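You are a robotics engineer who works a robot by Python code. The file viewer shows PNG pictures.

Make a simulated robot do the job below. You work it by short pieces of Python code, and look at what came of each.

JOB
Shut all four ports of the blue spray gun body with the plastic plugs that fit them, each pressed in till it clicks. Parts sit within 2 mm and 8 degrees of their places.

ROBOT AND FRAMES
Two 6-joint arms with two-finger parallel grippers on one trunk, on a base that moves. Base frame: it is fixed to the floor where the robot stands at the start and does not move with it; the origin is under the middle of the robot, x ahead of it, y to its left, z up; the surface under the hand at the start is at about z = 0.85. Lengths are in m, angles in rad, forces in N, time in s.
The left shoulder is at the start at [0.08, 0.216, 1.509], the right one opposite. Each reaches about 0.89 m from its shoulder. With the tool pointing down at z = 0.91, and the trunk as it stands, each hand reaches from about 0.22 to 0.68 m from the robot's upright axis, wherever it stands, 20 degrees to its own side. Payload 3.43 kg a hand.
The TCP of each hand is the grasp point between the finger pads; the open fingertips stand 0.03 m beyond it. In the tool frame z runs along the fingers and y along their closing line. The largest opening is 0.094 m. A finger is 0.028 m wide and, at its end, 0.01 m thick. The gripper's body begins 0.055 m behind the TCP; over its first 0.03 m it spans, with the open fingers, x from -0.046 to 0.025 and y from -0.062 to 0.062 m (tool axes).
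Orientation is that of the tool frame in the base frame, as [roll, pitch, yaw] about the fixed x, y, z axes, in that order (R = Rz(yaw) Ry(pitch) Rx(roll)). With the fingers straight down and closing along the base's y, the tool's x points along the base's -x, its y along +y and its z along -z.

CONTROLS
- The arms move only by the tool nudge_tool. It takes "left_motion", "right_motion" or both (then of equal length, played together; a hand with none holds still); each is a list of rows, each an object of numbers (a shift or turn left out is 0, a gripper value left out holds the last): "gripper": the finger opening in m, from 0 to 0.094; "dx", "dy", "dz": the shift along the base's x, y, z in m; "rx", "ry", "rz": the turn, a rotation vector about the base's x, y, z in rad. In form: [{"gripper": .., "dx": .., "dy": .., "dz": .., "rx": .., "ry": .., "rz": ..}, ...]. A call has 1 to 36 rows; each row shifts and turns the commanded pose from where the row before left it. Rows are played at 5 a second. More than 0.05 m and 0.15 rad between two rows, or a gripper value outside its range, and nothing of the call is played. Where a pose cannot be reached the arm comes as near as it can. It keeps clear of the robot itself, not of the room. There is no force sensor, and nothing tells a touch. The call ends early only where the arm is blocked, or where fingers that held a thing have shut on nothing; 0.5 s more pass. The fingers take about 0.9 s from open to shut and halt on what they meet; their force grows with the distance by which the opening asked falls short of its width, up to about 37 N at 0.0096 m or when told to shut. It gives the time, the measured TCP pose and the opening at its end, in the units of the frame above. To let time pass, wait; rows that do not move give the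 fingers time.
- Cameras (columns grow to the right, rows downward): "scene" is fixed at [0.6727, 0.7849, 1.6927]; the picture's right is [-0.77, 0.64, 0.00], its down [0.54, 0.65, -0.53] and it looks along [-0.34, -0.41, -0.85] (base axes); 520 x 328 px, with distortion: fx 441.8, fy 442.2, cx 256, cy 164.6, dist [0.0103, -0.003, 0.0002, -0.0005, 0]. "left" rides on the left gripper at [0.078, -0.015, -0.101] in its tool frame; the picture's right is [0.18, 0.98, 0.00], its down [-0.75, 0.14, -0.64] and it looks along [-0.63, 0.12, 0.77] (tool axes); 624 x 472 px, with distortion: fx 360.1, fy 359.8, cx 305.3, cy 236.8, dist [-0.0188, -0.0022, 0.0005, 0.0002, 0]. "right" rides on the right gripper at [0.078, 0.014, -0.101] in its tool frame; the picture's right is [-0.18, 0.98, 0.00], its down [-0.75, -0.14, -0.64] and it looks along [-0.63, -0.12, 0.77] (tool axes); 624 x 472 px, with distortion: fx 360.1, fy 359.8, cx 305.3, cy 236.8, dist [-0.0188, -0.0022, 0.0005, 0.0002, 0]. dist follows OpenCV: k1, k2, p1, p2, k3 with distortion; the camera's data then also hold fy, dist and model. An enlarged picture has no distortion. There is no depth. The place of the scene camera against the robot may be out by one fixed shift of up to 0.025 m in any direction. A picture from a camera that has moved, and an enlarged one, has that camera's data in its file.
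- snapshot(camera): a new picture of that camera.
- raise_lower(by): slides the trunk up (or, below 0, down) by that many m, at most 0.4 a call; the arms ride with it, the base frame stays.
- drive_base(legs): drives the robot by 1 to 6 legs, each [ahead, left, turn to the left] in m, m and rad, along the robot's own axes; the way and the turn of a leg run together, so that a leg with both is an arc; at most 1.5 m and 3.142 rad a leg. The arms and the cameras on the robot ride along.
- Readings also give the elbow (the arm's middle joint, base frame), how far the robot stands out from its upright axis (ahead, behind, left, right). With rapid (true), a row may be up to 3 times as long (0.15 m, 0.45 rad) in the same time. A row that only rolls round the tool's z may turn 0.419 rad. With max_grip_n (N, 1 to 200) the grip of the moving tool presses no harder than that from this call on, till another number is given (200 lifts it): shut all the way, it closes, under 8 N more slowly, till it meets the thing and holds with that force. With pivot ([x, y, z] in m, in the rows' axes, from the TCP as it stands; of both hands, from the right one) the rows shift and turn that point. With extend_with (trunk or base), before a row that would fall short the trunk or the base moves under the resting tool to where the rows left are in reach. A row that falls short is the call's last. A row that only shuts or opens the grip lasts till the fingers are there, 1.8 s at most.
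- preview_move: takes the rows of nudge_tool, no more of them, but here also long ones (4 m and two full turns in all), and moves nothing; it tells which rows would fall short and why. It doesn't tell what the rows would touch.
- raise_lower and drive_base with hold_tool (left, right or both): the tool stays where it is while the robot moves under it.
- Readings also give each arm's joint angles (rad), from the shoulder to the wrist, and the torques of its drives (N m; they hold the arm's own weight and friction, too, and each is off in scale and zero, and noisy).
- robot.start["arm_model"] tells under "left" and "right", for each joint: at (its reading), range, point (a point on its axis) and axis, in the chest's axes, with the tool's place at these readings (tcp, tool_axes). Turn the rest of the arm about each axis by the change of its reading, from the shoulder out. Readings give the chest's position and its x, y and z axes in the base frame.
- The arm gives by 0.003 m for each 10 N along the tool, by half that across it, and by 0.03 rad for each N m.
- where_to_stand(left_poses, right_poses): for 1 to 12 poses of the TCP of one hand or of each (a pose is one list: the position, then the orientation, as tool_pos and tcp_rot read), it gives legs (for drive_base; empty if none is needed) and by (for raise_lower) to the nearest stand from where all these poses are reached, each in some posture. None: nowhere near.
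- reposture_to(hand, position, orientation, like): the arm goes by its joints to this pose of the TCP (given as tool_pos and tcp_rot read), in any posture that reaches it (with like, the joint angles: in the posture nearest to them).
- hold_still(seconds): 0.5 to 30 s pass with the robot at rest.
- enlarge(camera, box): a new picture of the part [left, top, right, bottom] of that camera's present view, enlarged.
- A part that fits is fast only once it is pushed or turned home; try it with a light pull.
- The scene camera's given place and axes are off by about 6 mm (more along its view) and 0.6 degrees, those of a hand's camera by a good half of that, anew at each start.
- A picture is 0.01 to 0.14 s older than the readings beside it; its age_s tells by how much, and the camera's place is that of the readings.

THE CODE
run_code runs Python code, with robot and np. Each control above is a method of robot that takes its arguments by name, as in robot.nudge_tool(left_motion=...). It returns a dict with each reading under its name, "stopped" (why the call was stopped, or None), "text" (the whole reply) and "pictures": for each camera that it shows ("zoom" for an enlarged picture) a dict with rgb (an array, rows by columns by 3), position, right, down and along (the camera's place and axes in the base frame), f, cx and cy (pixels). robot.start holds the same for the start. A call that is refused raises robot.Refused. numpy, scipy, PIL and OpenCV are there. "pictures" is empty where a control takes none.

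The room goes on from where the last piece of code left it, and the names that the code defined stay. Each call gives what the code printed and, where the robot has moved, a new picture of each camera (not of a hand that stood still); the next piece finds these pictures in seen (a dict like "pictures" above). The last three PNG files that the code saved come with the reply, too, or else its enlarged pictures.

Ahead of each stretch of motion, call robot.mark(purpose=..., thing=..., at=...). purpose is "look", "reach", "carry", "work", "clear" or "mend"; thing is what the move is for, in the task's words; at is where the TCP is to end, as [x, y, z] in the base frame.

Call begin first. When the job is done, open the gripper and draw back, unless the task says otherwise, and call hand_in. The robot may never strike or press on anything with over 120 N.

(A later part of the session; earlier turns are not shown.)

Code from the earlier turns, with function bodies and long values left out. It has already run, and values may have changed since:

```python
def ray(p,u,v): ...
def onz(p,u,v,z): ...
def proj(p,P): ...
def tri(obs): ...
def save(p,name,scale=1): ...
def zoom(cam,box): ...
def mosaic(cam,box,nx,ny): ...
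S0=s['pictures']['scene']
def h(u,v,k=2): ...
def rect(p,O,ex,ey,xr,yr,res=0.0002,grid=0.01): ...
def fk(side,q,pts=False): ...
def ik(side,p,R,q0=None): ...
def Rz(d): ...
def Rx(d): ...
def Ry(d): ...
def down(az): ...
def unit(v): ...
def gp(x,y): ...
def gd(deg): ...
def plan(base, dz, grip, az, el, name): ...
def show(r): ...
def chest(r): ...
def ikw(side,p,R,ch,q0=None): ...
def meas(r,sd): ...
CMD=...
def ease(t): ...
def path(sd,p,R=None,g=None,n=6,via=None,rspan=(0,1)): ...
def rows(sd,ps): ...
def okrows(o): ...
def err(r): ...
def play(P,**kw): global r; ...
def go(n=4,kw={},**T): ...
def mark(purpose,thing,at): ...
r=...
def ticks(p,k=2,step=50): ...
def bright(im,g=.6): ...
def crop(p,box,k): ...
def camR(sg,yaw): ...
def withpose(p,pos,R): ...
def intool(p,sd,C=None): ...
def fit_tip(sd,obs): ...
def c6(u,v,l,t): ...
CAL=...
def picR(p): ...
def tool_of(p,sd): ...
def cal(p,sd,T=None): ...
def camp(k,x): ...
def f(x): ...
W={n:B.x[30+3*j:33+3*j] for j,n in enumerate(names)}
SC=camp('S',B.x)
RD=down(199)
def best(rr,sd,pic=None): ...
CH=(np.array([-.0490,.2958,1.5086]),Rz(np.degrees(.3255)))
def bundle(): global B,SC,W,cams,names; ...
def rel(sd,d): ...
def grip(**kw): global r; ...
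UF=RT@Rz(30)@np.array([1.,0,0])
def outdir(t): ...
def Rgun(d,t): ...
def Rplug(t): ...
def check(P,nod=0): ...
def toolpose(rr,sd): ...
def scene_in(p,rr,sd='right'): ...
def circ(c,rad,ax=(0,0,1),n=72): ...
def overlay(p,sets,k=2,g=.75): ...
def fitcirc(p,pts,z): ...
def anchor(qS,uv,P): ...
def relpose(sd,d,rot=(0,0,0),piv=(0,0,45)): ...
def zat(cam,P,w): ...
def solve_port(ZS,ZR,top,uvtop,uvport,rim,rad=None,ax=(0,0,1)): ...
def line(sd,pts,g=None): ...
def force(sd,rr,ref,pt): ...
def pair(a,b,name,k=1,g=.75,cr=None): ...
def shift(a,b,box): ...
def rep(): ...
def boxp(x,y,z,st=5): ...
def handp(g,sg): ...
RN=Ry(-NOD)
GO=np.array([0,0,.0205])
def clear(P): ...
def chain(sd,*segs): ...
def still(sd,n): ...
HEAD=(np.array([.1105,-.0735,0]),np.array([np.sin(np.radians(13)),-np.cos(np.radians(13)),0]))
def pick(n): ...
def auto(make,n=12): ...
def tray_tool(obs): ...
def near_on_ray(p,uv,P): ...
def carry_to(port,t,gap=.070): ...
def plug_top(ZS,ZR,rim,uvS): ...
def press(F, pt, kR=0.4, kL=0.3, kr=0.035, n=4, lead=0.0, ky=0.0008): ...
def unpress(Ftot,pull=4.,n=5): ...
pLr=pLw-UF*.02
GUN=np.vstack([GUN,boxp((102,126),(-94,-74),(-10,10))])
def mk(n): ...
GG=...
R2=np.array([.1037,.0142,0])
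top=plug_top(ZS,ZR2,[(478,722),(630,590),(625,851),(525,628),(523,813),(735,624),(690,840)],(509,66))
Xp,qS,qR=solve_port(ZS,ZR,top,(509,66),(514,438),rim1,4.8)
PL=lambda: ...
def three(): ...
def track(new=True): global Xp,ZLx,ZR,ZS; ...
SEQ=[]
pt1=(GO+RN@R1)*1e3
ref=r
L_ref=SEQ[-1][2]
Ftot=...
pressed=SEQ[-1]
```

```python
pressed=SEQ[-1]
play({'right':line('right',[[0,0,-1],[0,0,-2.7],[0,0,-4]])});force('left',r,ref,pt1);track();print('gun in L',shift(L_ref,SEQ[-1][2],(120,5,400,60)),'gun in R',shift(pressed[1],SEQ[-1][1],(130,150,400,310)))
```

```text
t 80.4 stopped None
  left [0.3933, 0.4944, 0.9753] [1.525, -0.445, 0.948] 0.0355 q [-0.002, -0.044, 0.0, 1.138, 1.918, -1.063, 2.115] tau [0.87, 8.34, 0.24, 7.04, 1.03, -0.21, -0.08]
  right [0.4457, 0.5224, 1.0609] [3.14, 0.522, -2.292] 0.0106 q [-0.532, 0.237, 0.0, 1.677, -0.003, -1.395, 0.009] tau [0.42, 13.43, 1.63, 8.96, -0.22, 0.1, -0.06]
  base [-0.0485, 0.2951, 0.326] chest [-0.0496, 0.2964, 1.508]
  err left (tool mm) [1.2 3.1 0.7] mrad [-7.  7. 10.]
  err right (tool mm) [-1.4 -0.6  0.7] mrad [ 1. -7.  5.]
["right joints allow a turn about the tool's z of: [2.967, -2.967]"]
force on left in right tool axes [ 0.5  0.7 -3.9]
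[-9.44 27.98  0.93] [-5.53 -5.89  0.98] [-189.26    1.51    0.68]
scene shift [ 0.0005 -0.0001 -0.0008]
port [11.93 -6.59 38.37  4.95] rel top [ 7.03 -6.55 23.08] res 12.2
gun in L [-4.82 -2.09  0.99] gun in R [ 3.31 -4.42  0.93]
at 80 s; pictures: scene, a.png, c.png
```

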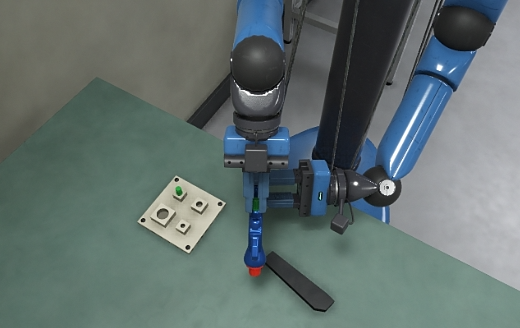

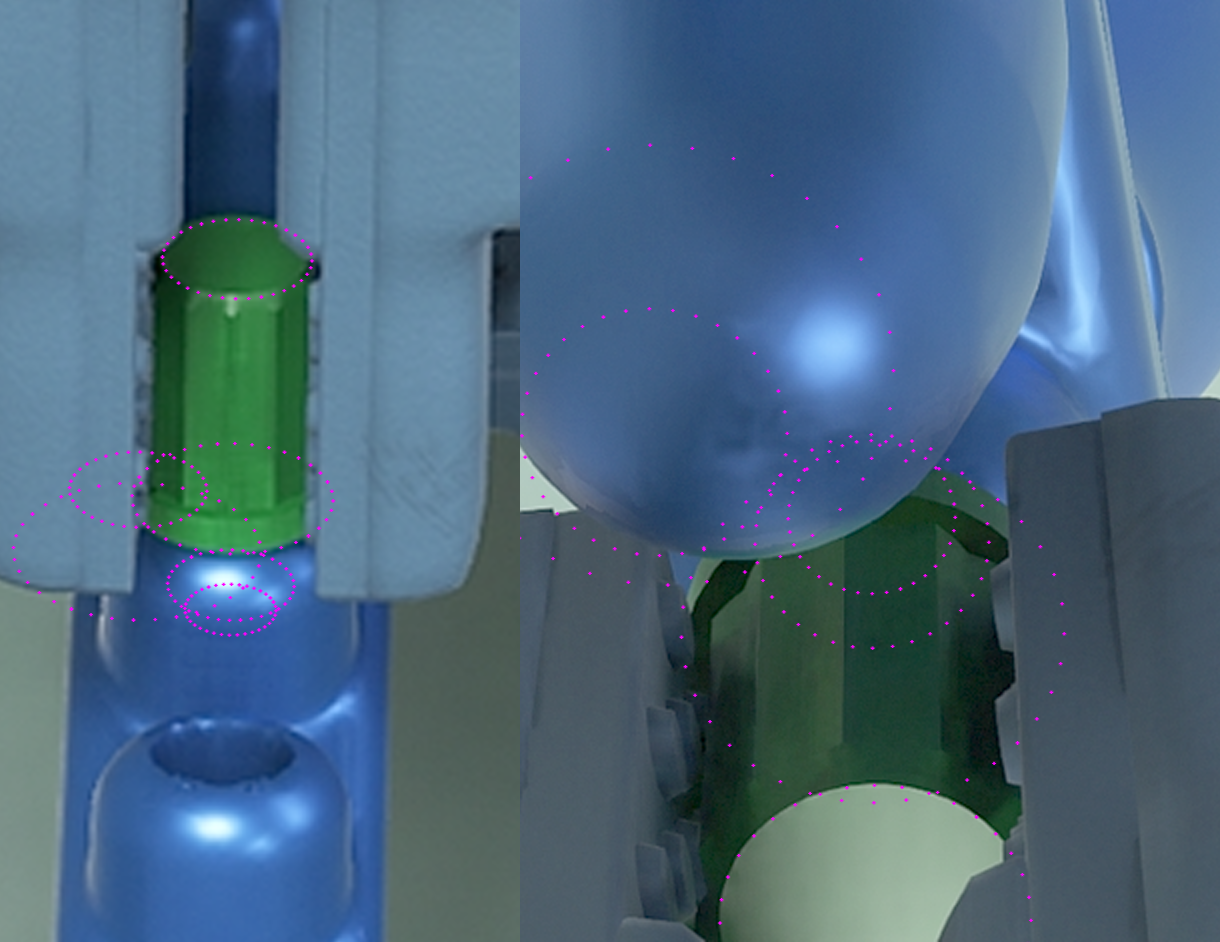

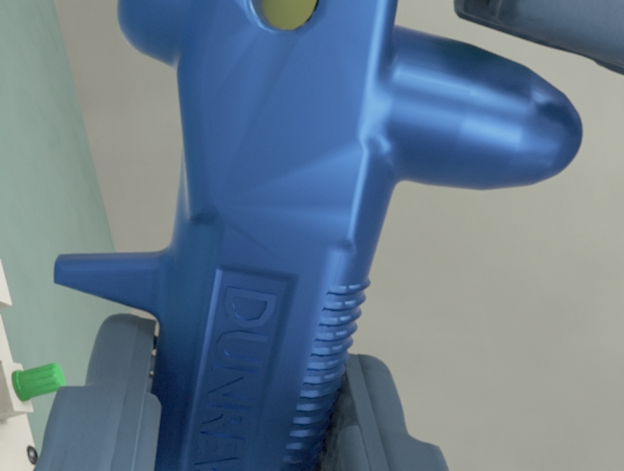

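```python
mark('clear','first green plug',rel('right',[0,0,-34]));grip(right=.028)
ZSM=zoom('scene',[214,185,300,239]);save(bright(ZSM['rgb'],.7),'a.png',2)
ZRM=zoom('right',[250,125,370,215]);save(bright(ZRM['rgb'],.6),'b.png',2);rM=r
ZSM2=zoom('scene',[205,225,305,288]);save(bright(ZSM2['rgb'],.7),'c.png',2)
d2=np.array([-np.sin(np.radians(8)),np.cos(np.radians(8)),0]);t2=14
RL2=Rgun(d2,t2)@RN.T
REDRIM=GO+circ(HEAD[0]+HEAD[1]*.0195,.0095,HEAD[1])@(RN@Rz(-.5)).T
low=(REDRIM@RL2.T);low=low[low[:,2].argmin()]
pL2=pLr-UF*.085;pL2[2]=.850-low[2];print(pL2,pL2+low)
port2=pL2+RL2@(GO+RN@R2);print(port2,proj(withpose(S0,*SC),port2),ikw('right',port2+outdir(t2)*.075,Rplug(t2),CH))
off=GG+RD@np.array([.0049,0,.0153])-W['g2'];print(off)
G1=W['g1']+off-RD@np.array([.0055,0,.0163])
def mk(n):
    Pr=chain('right',lambda:line('right',[[0,0,-6],[0,0,-19],[0,-2,-33]]),lambda:path('right',G1+[0,0,.024],RD,n=n,rspan=(.15,1),via=[rel('right',[0,-110,-10]),G1+[0,0,.13]])[1:])
    Pl=chain('left',lambda:still('left',4),lambda:path('left',pL2+[0,0,.004],RL2,n=n-2,via=[pL2+[0,0,.02]]))
    return {'right':Pr,'left':Pl}
GUN=np.vstack([GUN,boxp((77,88),(19,39),(-6,6),3)]);GUNT=GO+GUN@RN.T
P=auto(mk,14);ok=check(P);clear(P)
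```

```text
t 81.1 stopped None
  left [0.394, 0.4962, 0.9723] [1.533, -0.438, 0.948] 0.0355 q [-0.002, -0.042, 0.0, 1.136, 1.915, -1.058, 2.124] tau [-0.1, 8.49, -0.09, 8.27, 1.28, -1.13, -0.24]
  right [0.446, 0.5219, 1.0606] [3.14, 0.521, -2.294] 0.0284 q [-0.532, 0.237, 0.0, 1.684, -0.003, -1.398, 0.009] tau [-0.37, 13.76, 1.59, 7.34, -0.26, 0.4, -0.17]
  base [-0.0485, 0.2951, 0.326] chest [-0.0496, 0.2964, 1.508]
  err left (tool mm) [ 1.6 -0.4  0.1] mrad [1. 7. 3.]
  err right (tool mm) [-1.1 -1.2  0.9] mrad [ 2. -6.  7.]
[0.3372 0.4307 0.9339] [0.4289 0.5045 0.85  ]
[0.4203 0.4952 0.959 ] [[257.5806 201.4329]] (array([-0.537 ,  0.2286,  0.    ,  1.6676, -0.0018, -1.652 ,  0.007 ]), np.float64(2.180981652025831e-10))
[-0.0008 -0.0006 -0.0004]
n 14
right min [-0.54  0.22  0.    1.23 -0.   -1.64 -0.06] max [-0.18  0.33  0.    1.81  0.05 -1.46  0.17] end [-0.18  0.33  0.    1.23 -0.   -1.56  0.17] e 9.585081481661806e-10
left min [-0.2  -0.17  0.    1.13  1.91 -1.07  2.13] max [ 0.   -0.04  0.    1.19  2.11 -0.94  2.26] end [-0.2  -0.17  0.    1.14  2.11 -0.94  2.26] e 4.322062473824307e-09
low [0.943 0.943 0.943 0.943 0.94  0.935 0.929 0.921 0.913 0.905 0.896 0.889 0.882 0.876 0.872 0.869]
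dist [ 6.  6. 14. 15. 17. 32. 52. 72. 89. 95. 93. 91. 89. 89. 90. 91.] 
low [0.892 0.892 0.892 0.892 0.892 0.891 0.889 0.886 0.883 0.88  0.877 0.874 0.868 0.862 0.858 0.855]
at 81 s; pictures: scene, right, a.png, b.png, c.png
```

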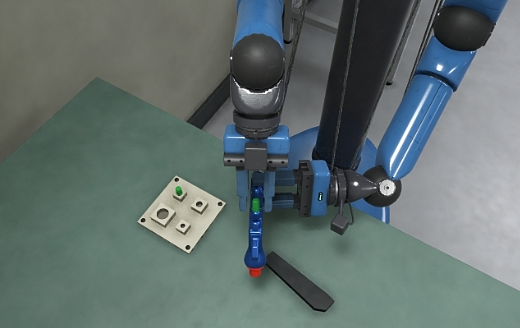

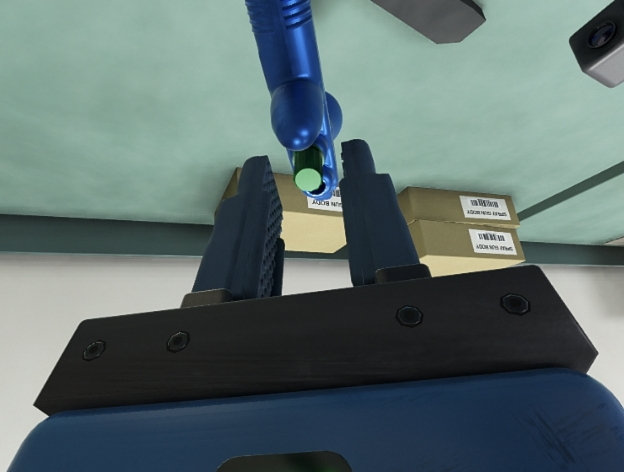

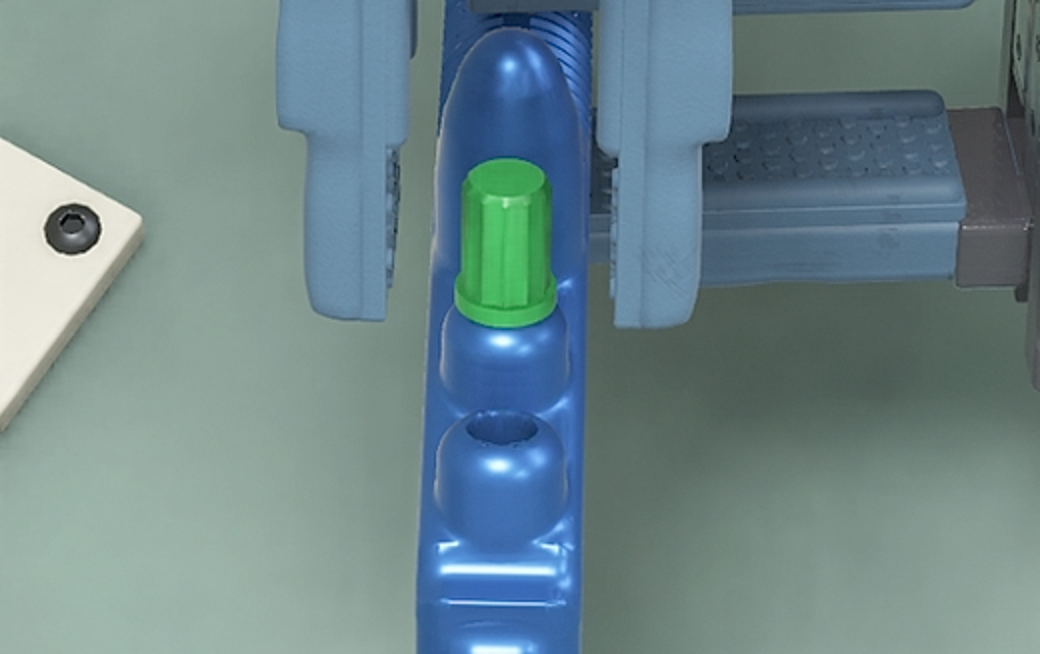

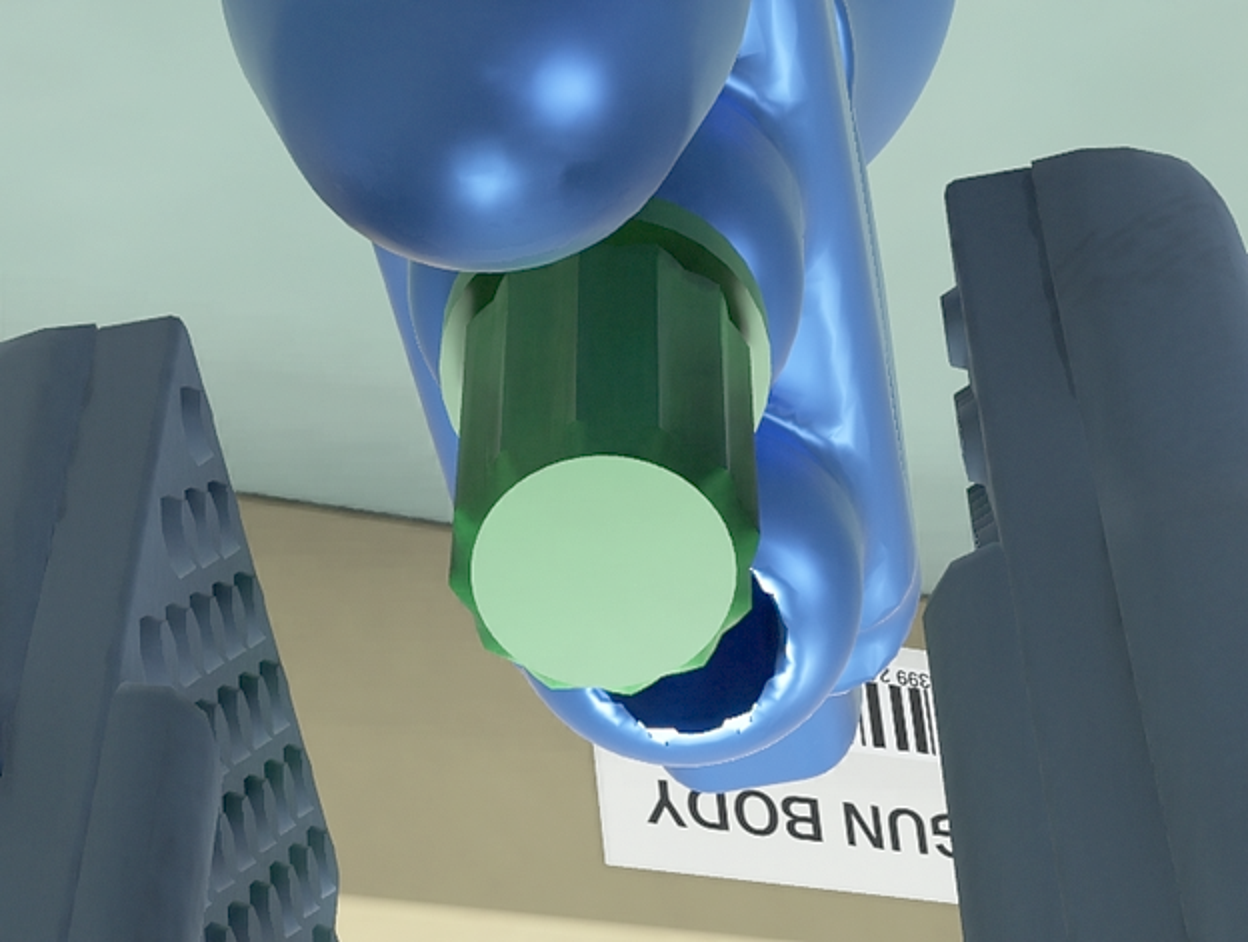

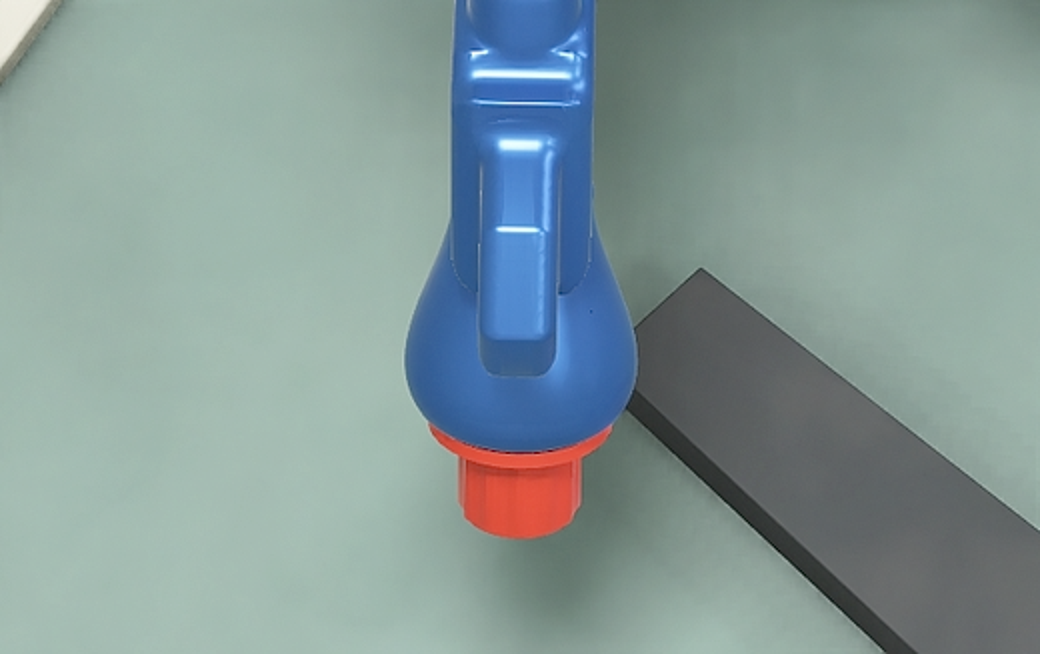

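```python
top1=plug_top(ZSM,ZRM,[(472,573),(737,567),(605,455),(603,688),(510,490),(698,487),(697,652),(512,655)],(507,179))
ax2=Ry(3.5)@[0,0,1.]
for ax in (Ry(-3.5)@[0,0,1.],):
    X2_,qS,qR=solve_port(ZSM,ZRM,top1,(507,179),(502,427),[(752,572),(777,605),(783,650),(765,692),(735,718),(695,731),(650,728),(615,705)],4.7,ax)
Rg=toolpose(r,'left')[1];Rr=toolpose(r,'right')[1]
D12=Rg.T@Rr@(X2_-top1);print('r2 mouth from plug 1 top, left tool axes',D12*1e3,'axis in R',Rr.T@Rg@RN@-d2)
assert ok
mark('reach','second green plug',G1);play(P);rK=r
ZRK=zoom('right',[255,90,359,170]);save(bright(ZRK['rgb'],.8),'b.png',2)
ZSK=zoom('scene',[200,175,315,248]);save(bright(ZSK['rgb'],.8),'a.png',2)
```

```text
top [ 5.3032  0.2761 19.4515] rad 5.0428637631884285 0.06175988026255186 [0.00016117563656158675, 0.00016117563656158797]
scene shift [-0.      0.0003  0.    ]
port [-14.56   0.55  45.72   4.7 ] rel top [-19.86   0.27  26.27] res 0.13
r2 mouth from plug 1 top, left tool axes [ 21.9064 -24.5301   1.7496] axis in R [-0.0564  0.0029  0.9984]
t 84.8 stopped None
  left [0.3365, 0.4318, 0.9391] [1.563, -0.11, 0.942] 0.0355 q [-0.208, -0.176, 0.0, 1.155, 2.119, -0.923, 2.248] tau [-0.31, 5.23, -0.19, 7.73, 0.9, -1.45, -0.27]
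  right [0.5052, 0.3418, 0.9311] [-3.136, 0.004, -2.814] 0.0284 q [-0.178, 0.323, 0.0, 1.241, -0.005, -1.56, 0.176] tau [-0.69, 14.18, 0.95, 6.67, -0.32, -0.18, -0.12]
  base [-0.0485, 0.2951, 0.326] chest [-0.0497, 0.2964, 1.508]
  err left (tool mm) [ 0.5  1.1 -1.2] mrad [1. 9. 6.]
  err right (tool mm) [ 0.6 -0.3 -0.6] mrad [ 6. -4.  4.]
["left joints allow a turn about the tool's z of: [5.236, -0.698]", "right joints allow a turn about the tool's z of: [2.793, -3.142]"]
at 85 s; pictures: scene, right, left, b.png, a.png
```

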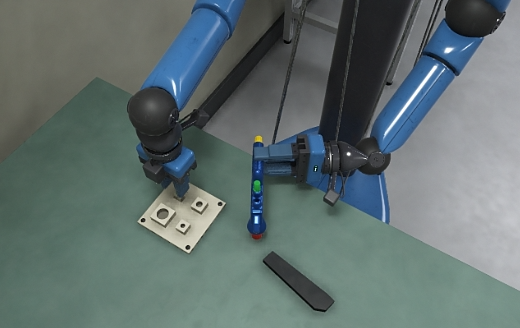

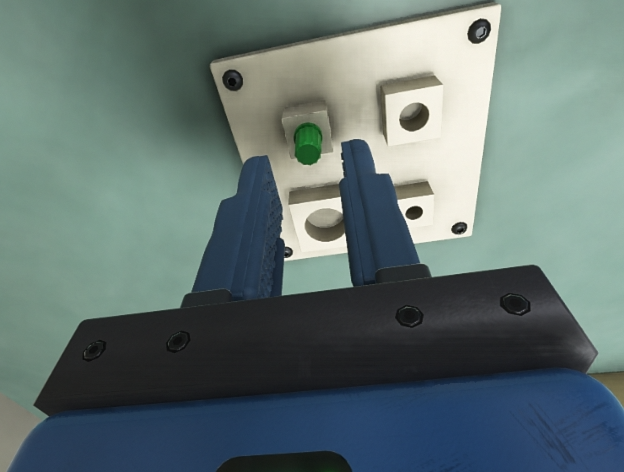

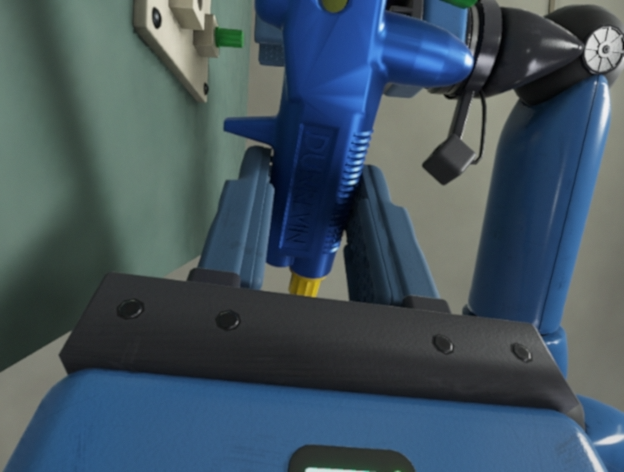

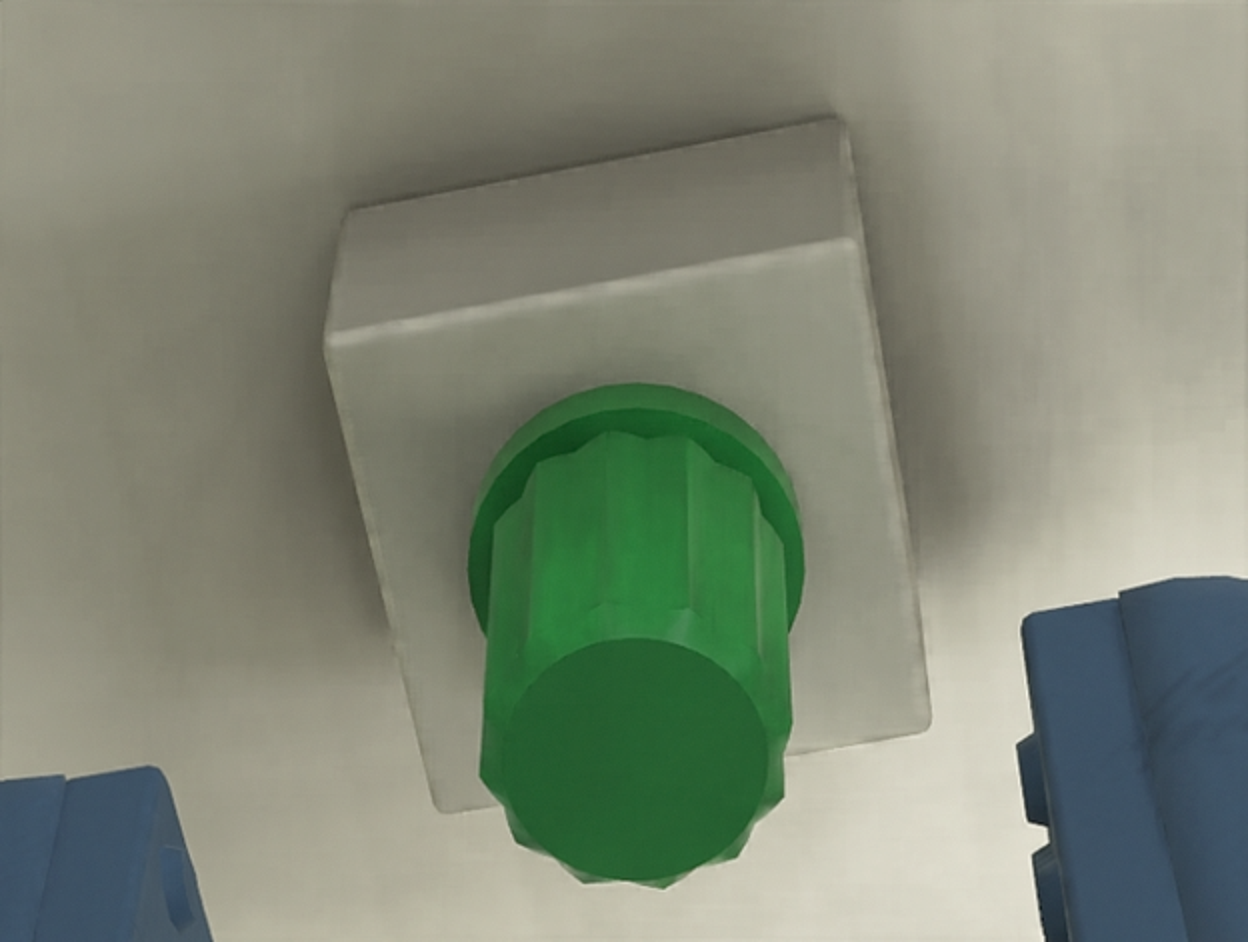

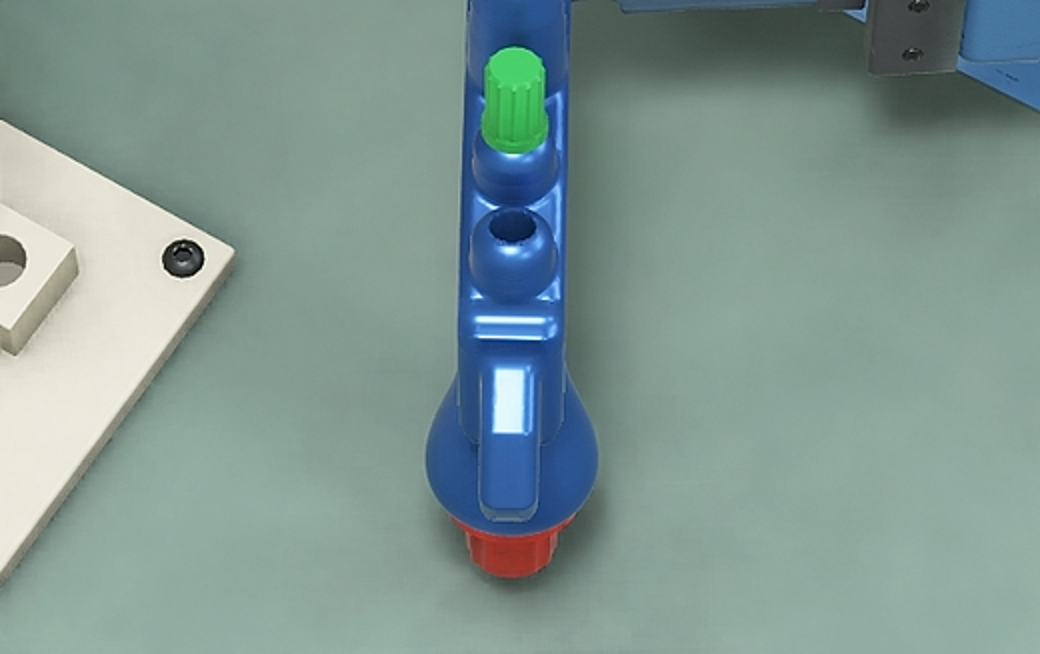

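```python
qR=intool(ZRK,'right',CAL);qF=intool(seen['right'],'right',CAL)
t,R=tray_tool([('g1',qR,*h(635,759)),('s1',qF,231,81.5),('s2',qF,481,32),('s3',qF,460.5,229.5),('g1b',qR,*h(324,344)),('g1b2',qR,*h(857,240))])
zt=(R.T@(W['g1']-t))[2]
c,rad,e=fitcirc(qR,[(503,765),(768,755),(636,638),(632,880),(540,677),(732,675),(728,843),(541,846)],zt);print(c,rad,e)
d=(c-[.0055,0,.0168])*1e3;print(d)
if np.abs(d[:2]).max()<3 and 20<d[2]<27:
    GG=rel('right',d);mark('reach','second green plug',GG);go(n=5,right=dict(p=GG,g=.022),left=dict(p=pL2-[0,0,.001]));force('left',r,rK,(RL2.T@low)*1e3);grip(right=0.)
ZRI=zoom('right',[255,125,359,205]);save(bright(ZRI['rgb'],.7),'b.png',2)
ZSK2=zoom('scene',[200,175,315,248]);save(bright(ZSK2['rgb'],.8),'a.png',2)
print(shift(ZSK,ZSK2,(225,10,290,150)),shift(ZSK,ZSK2,(215,200,300,270)))
```

```text
tool by tray [0.506  0.3425 0.932 ] fk [0.5062 0.3419 0.9321]
[0.005  0.0003 0.0413] 0.004980770937281307 5.6409789853082565e-05
[-0.53    0.2623 24.5124]
t 86.1 stopped None
  left [0.3387, 0.4324, 0.9348] [1.561, -0.104, 0.942] 0.0355 q [-0.202, -0.164, 0.0, 1.124, 2.128, -0.939, 2.234] tau [-0.35, 5.17, 0.0, 7.89, 0.86, -1.4, -0.23]
  right [0.5072, 0.3433, 0.9069] [-3.136, 0.004, -2.814] 0.0225 q [-0.176, 0.34, 0.0, 1.134, -0.005, -1.471, 0.176] tau [0.41, 14.37, 1.31, 6.66, -0.32, -0.2, -0.15]
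  base [-0.0485, 0.2951, 0.326] chest [-0.0495, 0.2964, 1.508]
  err left (tool mm) [2.4 1.6 0.2] mrad [-1. 10. -0.]
  err right (tool mm) [-1.2  0.2 -0.9] mrad [ 6. -4.  4.]
["left joints allow a turn about the tool's z of: [5.236, -0.698]", "right joints allow a turn about the tool's z of: [2.793, -3.142]"]
force on left in right tool axes [ 0.4  0.2 -0.4]
t 86.8 stopped None
  left [0.3384, 0.4324, 0.9346] [1.561, -0.104, 0.942] 0.0355 q [-0.202, -0.164, 0.0, 1.124, 2.128, -0.939, 2.234] tau [-0.18, 5.64, -0.05, 8.05, 0.9, -1.53, -0.24]
  right [0.507, 0.3428, 0.9064] [-3.136, 0.004, -2.814] 0.0105 q [-0.176, 0.34, 0.0, 1.133, -0.005, -1.47, 0.175] tau [-0.32, 14.41, 1.21, 6.67, -0.29, -0.17, -0.1]
  base [-0.0485, 0.2951, 0.326] chest [-0.0496, 0.2964, 1.508]
  err left (tool mm) [ 2.2  1.5 -0. ] mrad [-1. 10. -0.]
  err right (tool mm) [-0.9 -0.2 -0.4] mrad [ 6. -4.  4.]
[1.58 7.88 0.96] [1.24 6.96 0.98]
at 87 s; pictures: scene, right, left, b.png, a.png
```

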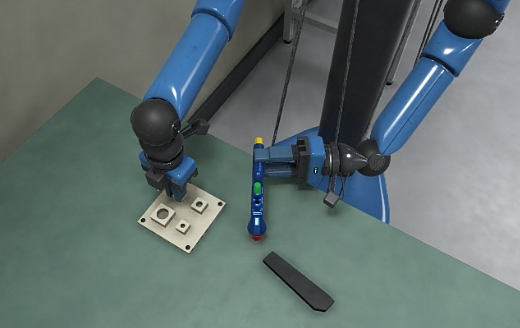

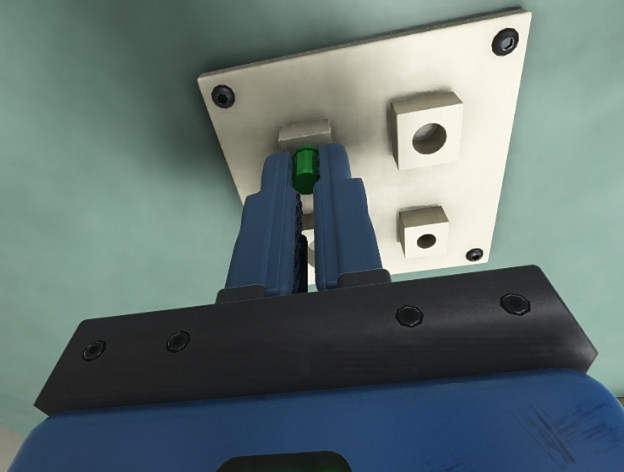

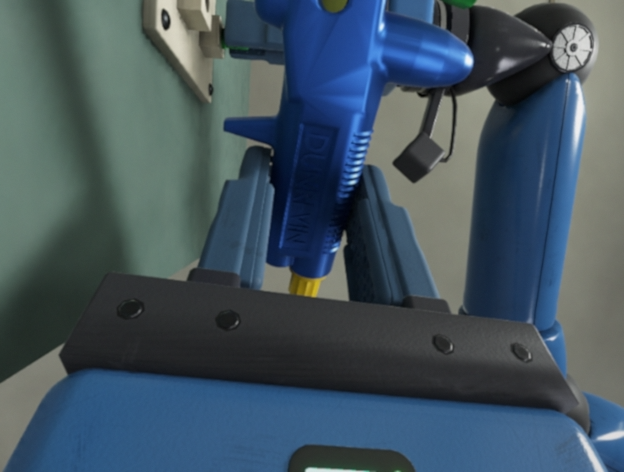

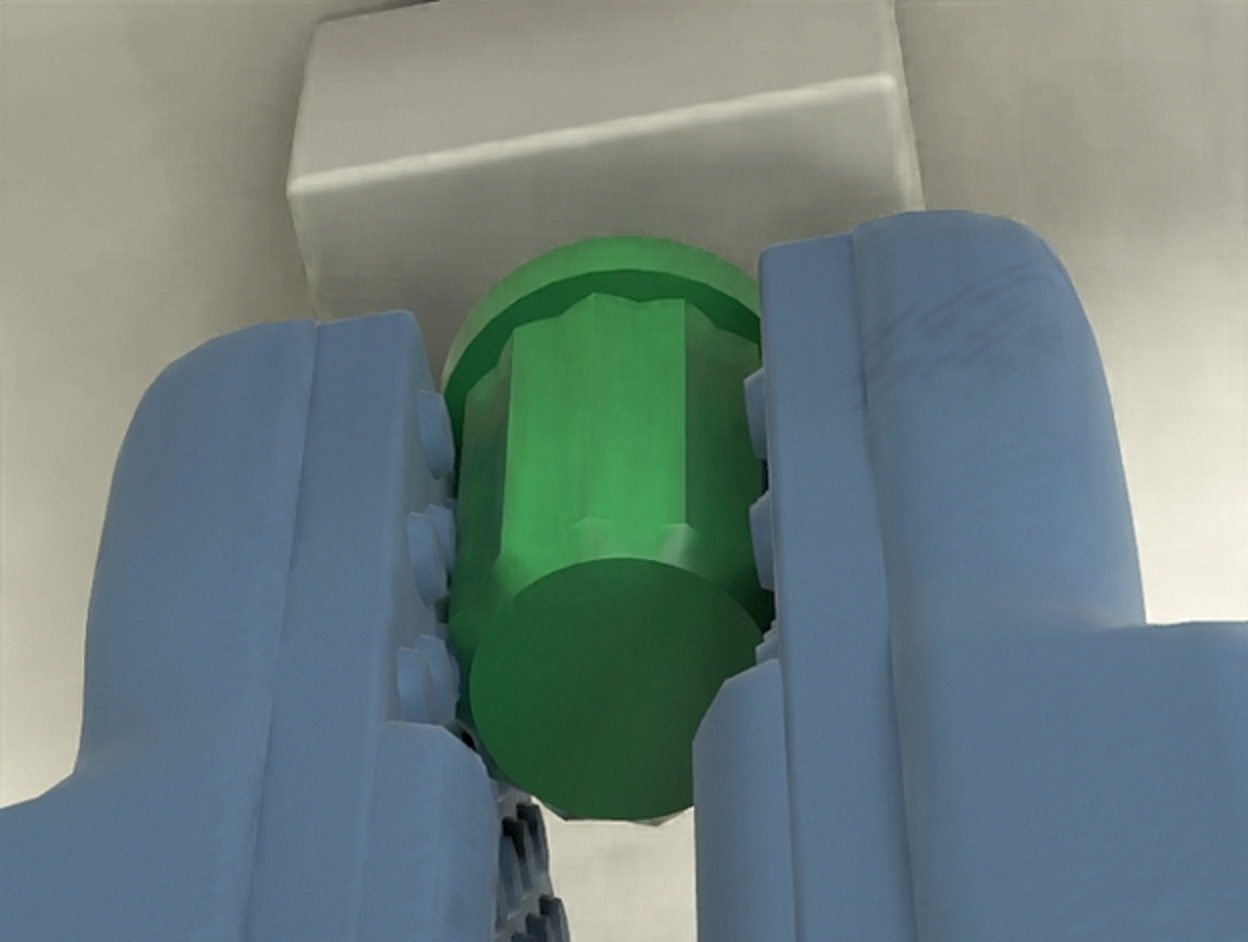

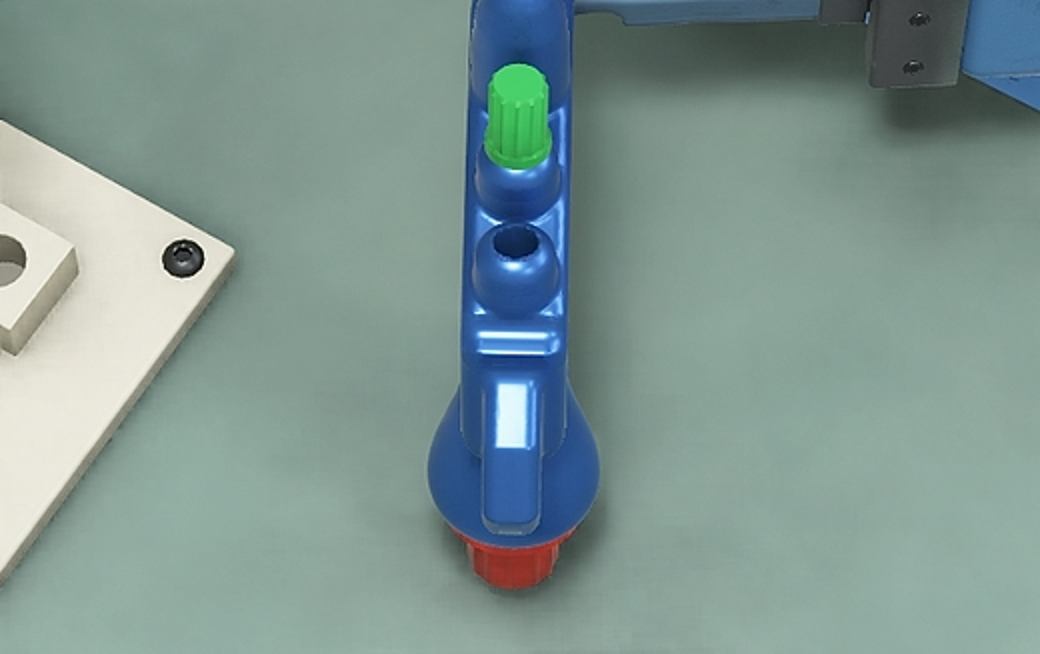

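```python
p2=near_on_ray(ZSK2,(516,242),port2+[0,0,.001])-[0,0,.001];print(p2-port2)
P,ok,goal=carry_to(p2-Rplug(t2)[:,0]*.006,t2,.074)
n=len(P['right']);P['left']=path('left',pL2-[0,0,.003],n=n)
if ok: mark('carry','second green plug to the upper rear port',goal);play(P);force('left',r,rK,(RL2.T@low)*1e3)
rJ=r
ZS=zoom('scene',[214,162,300,216]);ZR=zoom('right',[253,85,357,163]);ZR2=zoom('right',[255,125,359,205])
save(bright(ZS['rgb'],.7),'a.png',2);save(bright(ZR['rgb'],.6),'b.png',2);save(bright(ZR2['rgb'],.7),'c.png',1)
```

```text
[ 0.0016  0.0003 -0.0007]
n 11
right min [-0.53  0.25  0.    1.17 -0.   -1.74 -0.04] max [-0.18  0.33  0.    1.66  0.02 -1.51  0.17] end [-0.53  0.25  0.    1.64 -0.   -1.64  0.  ] e 2.529491398581586e-10
dist [ 84.  88.  91.  93. 100. 102.  76.  49.  30.  23.  20.  19.  18.] 
low [0.85 0.85 0.85 0.85 0.85 0.85 0.85 0.85 0.85 0.85 0.85 0.85 0.85]
t 89.6 stopped None
  left [0.3373, 0.4319, 0.9332] [1.558, -0.111, 0.941] 0.0355 q [-0.202, -0.159, 0.0, 1.11, 2.135, -0.946, 2.218] tau [0.34, 4.82, 0.06, 6.64, 0.83, -1.07, -0.03]
  right [0.415, 0.4874, 1.0313] [3.141, 0.247, -2.292] 0.0105 q [-0.532, 0.246, 0.0, 1.644, -0.002, -1.642, 0.009] tau [0.13, 12.86, 1.26, 7.27, -0.17, 0.22, -0.09]
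  base [-0.0485, 0.2951, 0.326] chest [-0.0501, 0.2964, 1.5089]
  err left (tool mm) [ 1.2  2.2 -0.6] mrad [-4.  8.  7.]
  err right (tool mm) [-1.3 -0.1  0.6] mrad [ 1. -3.  5.]
["left joints allow a turn about the tool's z of: [5.236, -0.698]", "right joints allow a turn about the tool's z of: [2.967, -2.967]"]
force on left in right tool axes [ 0.   0.2 -2.3]
at 90 s; pictures: scene, right, a.png, b.png, c.png
```

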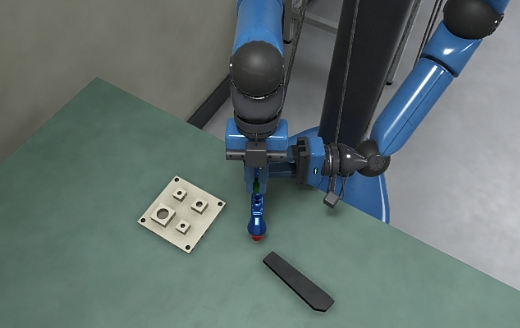

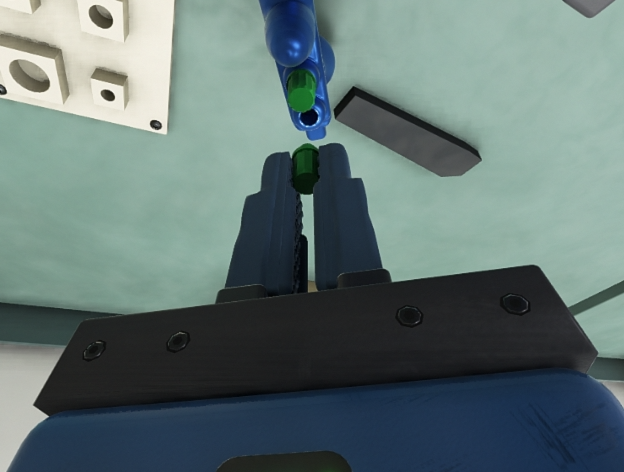

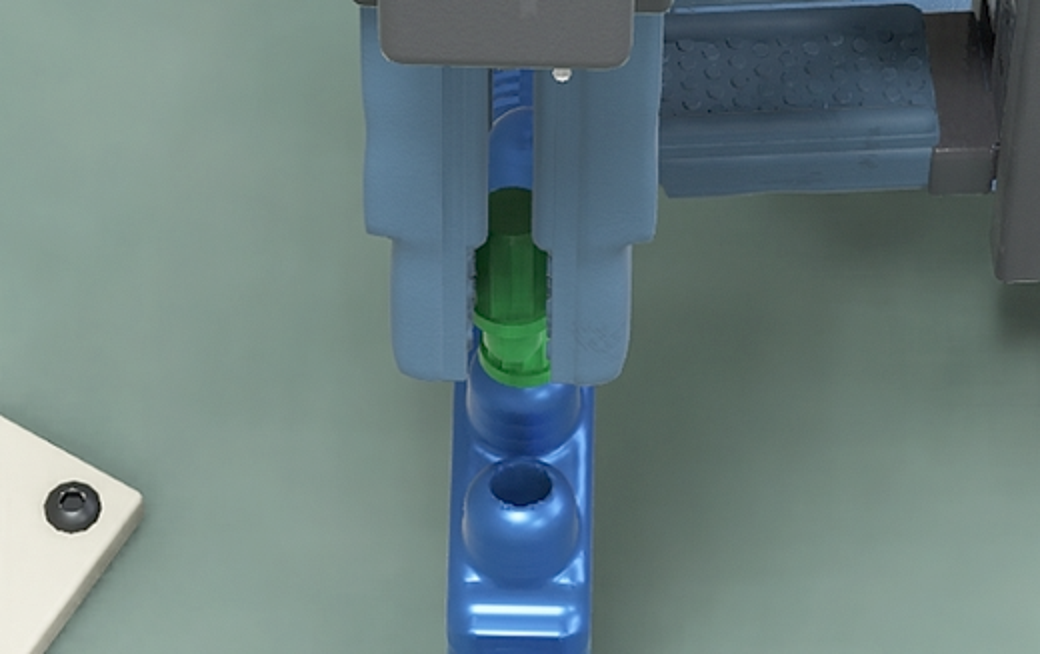

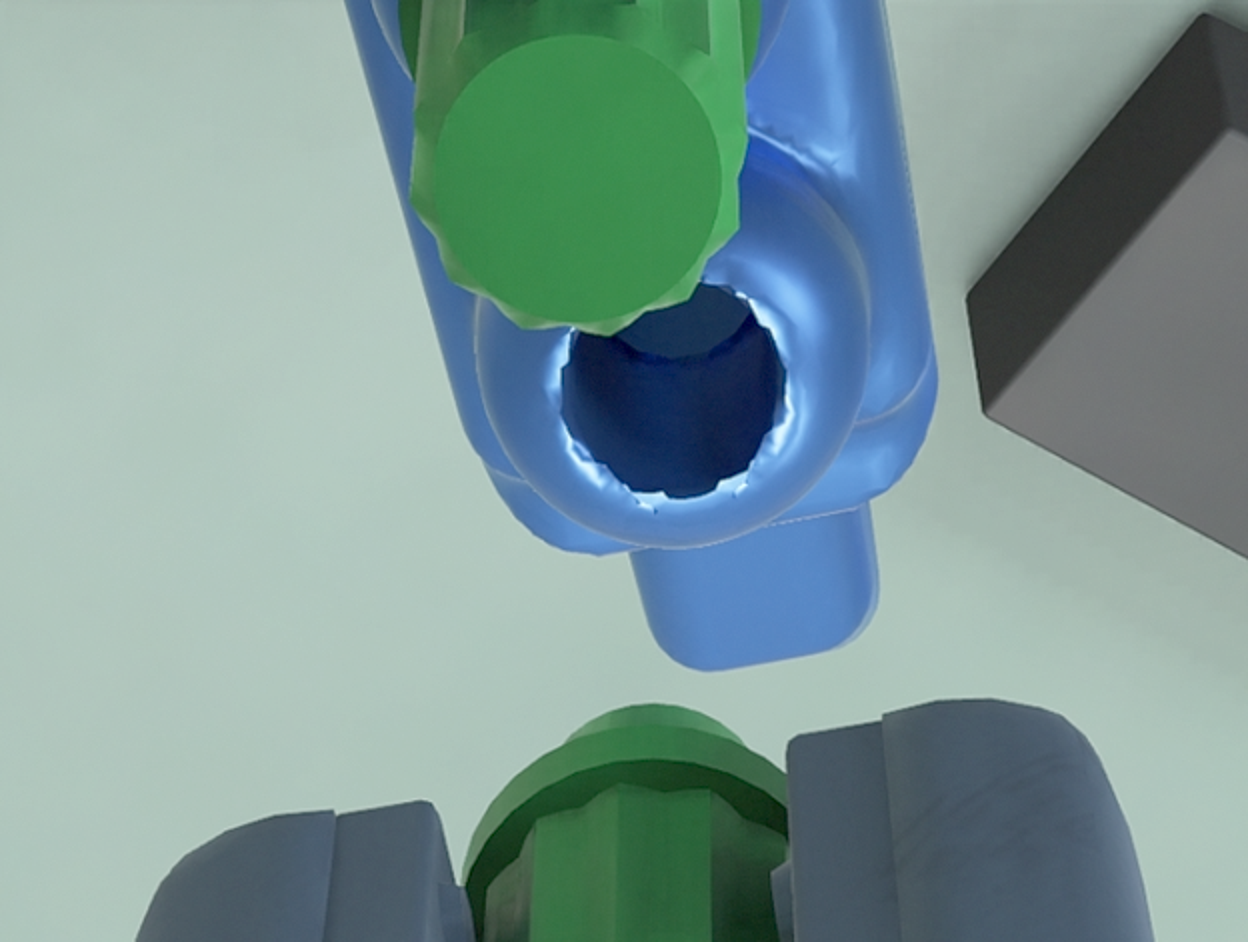

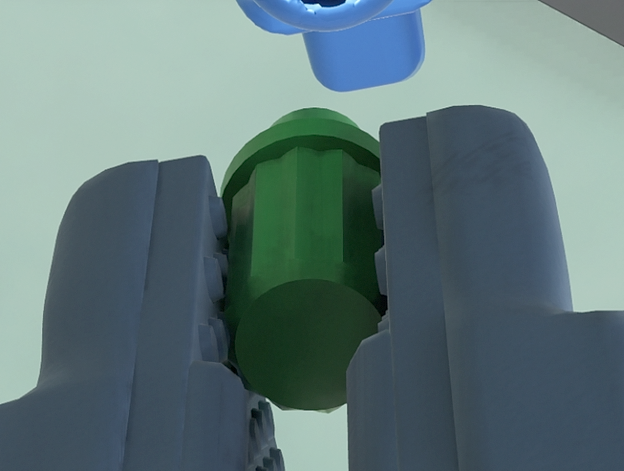

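```python
top=plug_top(ZS,ZR2,[(470,690),(622,558),(618,820),(516,596),(514,782),(728,592),(685,807)],(512,211))
rim2=[(560,395),(785,382),(682,497),(572,340),(598,465),(755,455),(765,325),(715,286),(630,487)]
Xp,qS,qR=solve_port(ZS,ZR,top,(512,211),(521,483),rim2,4.7)
Rg=toolpose(r,'left')[1];Rr=toolpose(r,'right')[1];T1=Xp-Rr.T@Rg@D12
c1=fitcirc(qR,[(435,182),(721,178),(578,35),(577,321),(476,80),(678,76),(680,278),(478,282)],T1[2]);print(T1,c1)
D12=Rg.T@Rr@(Xp-c1[0])
M=PL()+[circ(Xp,.0047,n=36),circ(Xp+[0,0,.005],.0085,n=36),circ(Xp+[0,0,.019],.0047,n=36),circ(T1,.005,n=36)]
a=overlay(qS,M,k=4)[300:1242,780:1300];b=overlay(qR,M,g=.55)[:,300:1000];save(np.hstack([a,b]),'c.png')
d=(Xp-top)*1e3-[0,0,30.3]
if np.abs(d[:2]).max()<3.5 and 24<d[2]<33:
    T=relpose('right',d*[1,.75,1],(0,-1.3,0),piv=top*1e3+[0,0,28]);print('tilt',np.degrees(np.arccos(-T['R'][2,2])))
    mark('carry','second green plug to the upper rear port',T['p']);T['via']=[rel('right',[d[0]*.5,d[1],12])];go(n=6,right=T)
def three(): return zoom('scene',[214,170,300,224]),zoom('right',[253,95,357,173]),zoom('left',[200,0,490,220])
ZS,ZR,ZLx=three();save(bright(ZS['rgb'],.6),'a.png',2);save(bright(ZR['rgb'],.55),'b.png',2)
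```

```text
top [ 6.1666 -0.0835 15.2476] rad 4.967185627990741 0.0429463472362817 [0.0001880678772646957, 0.0001880678772647011]
scene shift [-0.      0.0004  0.    ]
port [ 8.31  1.76 75.3   4.7 ] rel top [ 2.15  1.84 60.05] res 0.36
[0.0268 0.0016 0.048 ] (array([0.0268, 0.0014, 0.048 ]), np.float64(0.004937439046629094), np.float64(5.68834960681594e-05))
tilt 15.300000000000054
t 91.2 stopped None
  left [0.3372, 0.4319, 0.9331] [1.558, -0.113, 0.941] 0.0355 q [-0.202, -0.159, 0.0, 1.11, 2.135, -0.946, 2.217] tau [0.03, 5.18, -0.38, 6.68, 0.81, -1.21, -0.09]
  right [0.4166, 0.4912, 1.0026] [3.139, 0.272, -2.293] 0.0105 q [-0.536, 0.23, 0.0, 1.567, -0.002, -1.525, 0.01] tau [0.32, 12.92, 0.54, 6.74, -0.31, 0.23, -0.1]
  base [-0.0485, 0.2951, 0.326] chest [-0.0502, 0.2964, 1.5089]
  err left (tool mm) [ 1.1  2.1 -0.7] mrad [-4.  8.  9.]
  err right (tool mm) [-1.3 -0.2 -0.2] mrad [-1. -5.  6.]
["right joints allow a turn about the tool's z of: [2.967, -2.967]"]
at 91 s; pictures: scene, right, c.png, a.png, b.png
```

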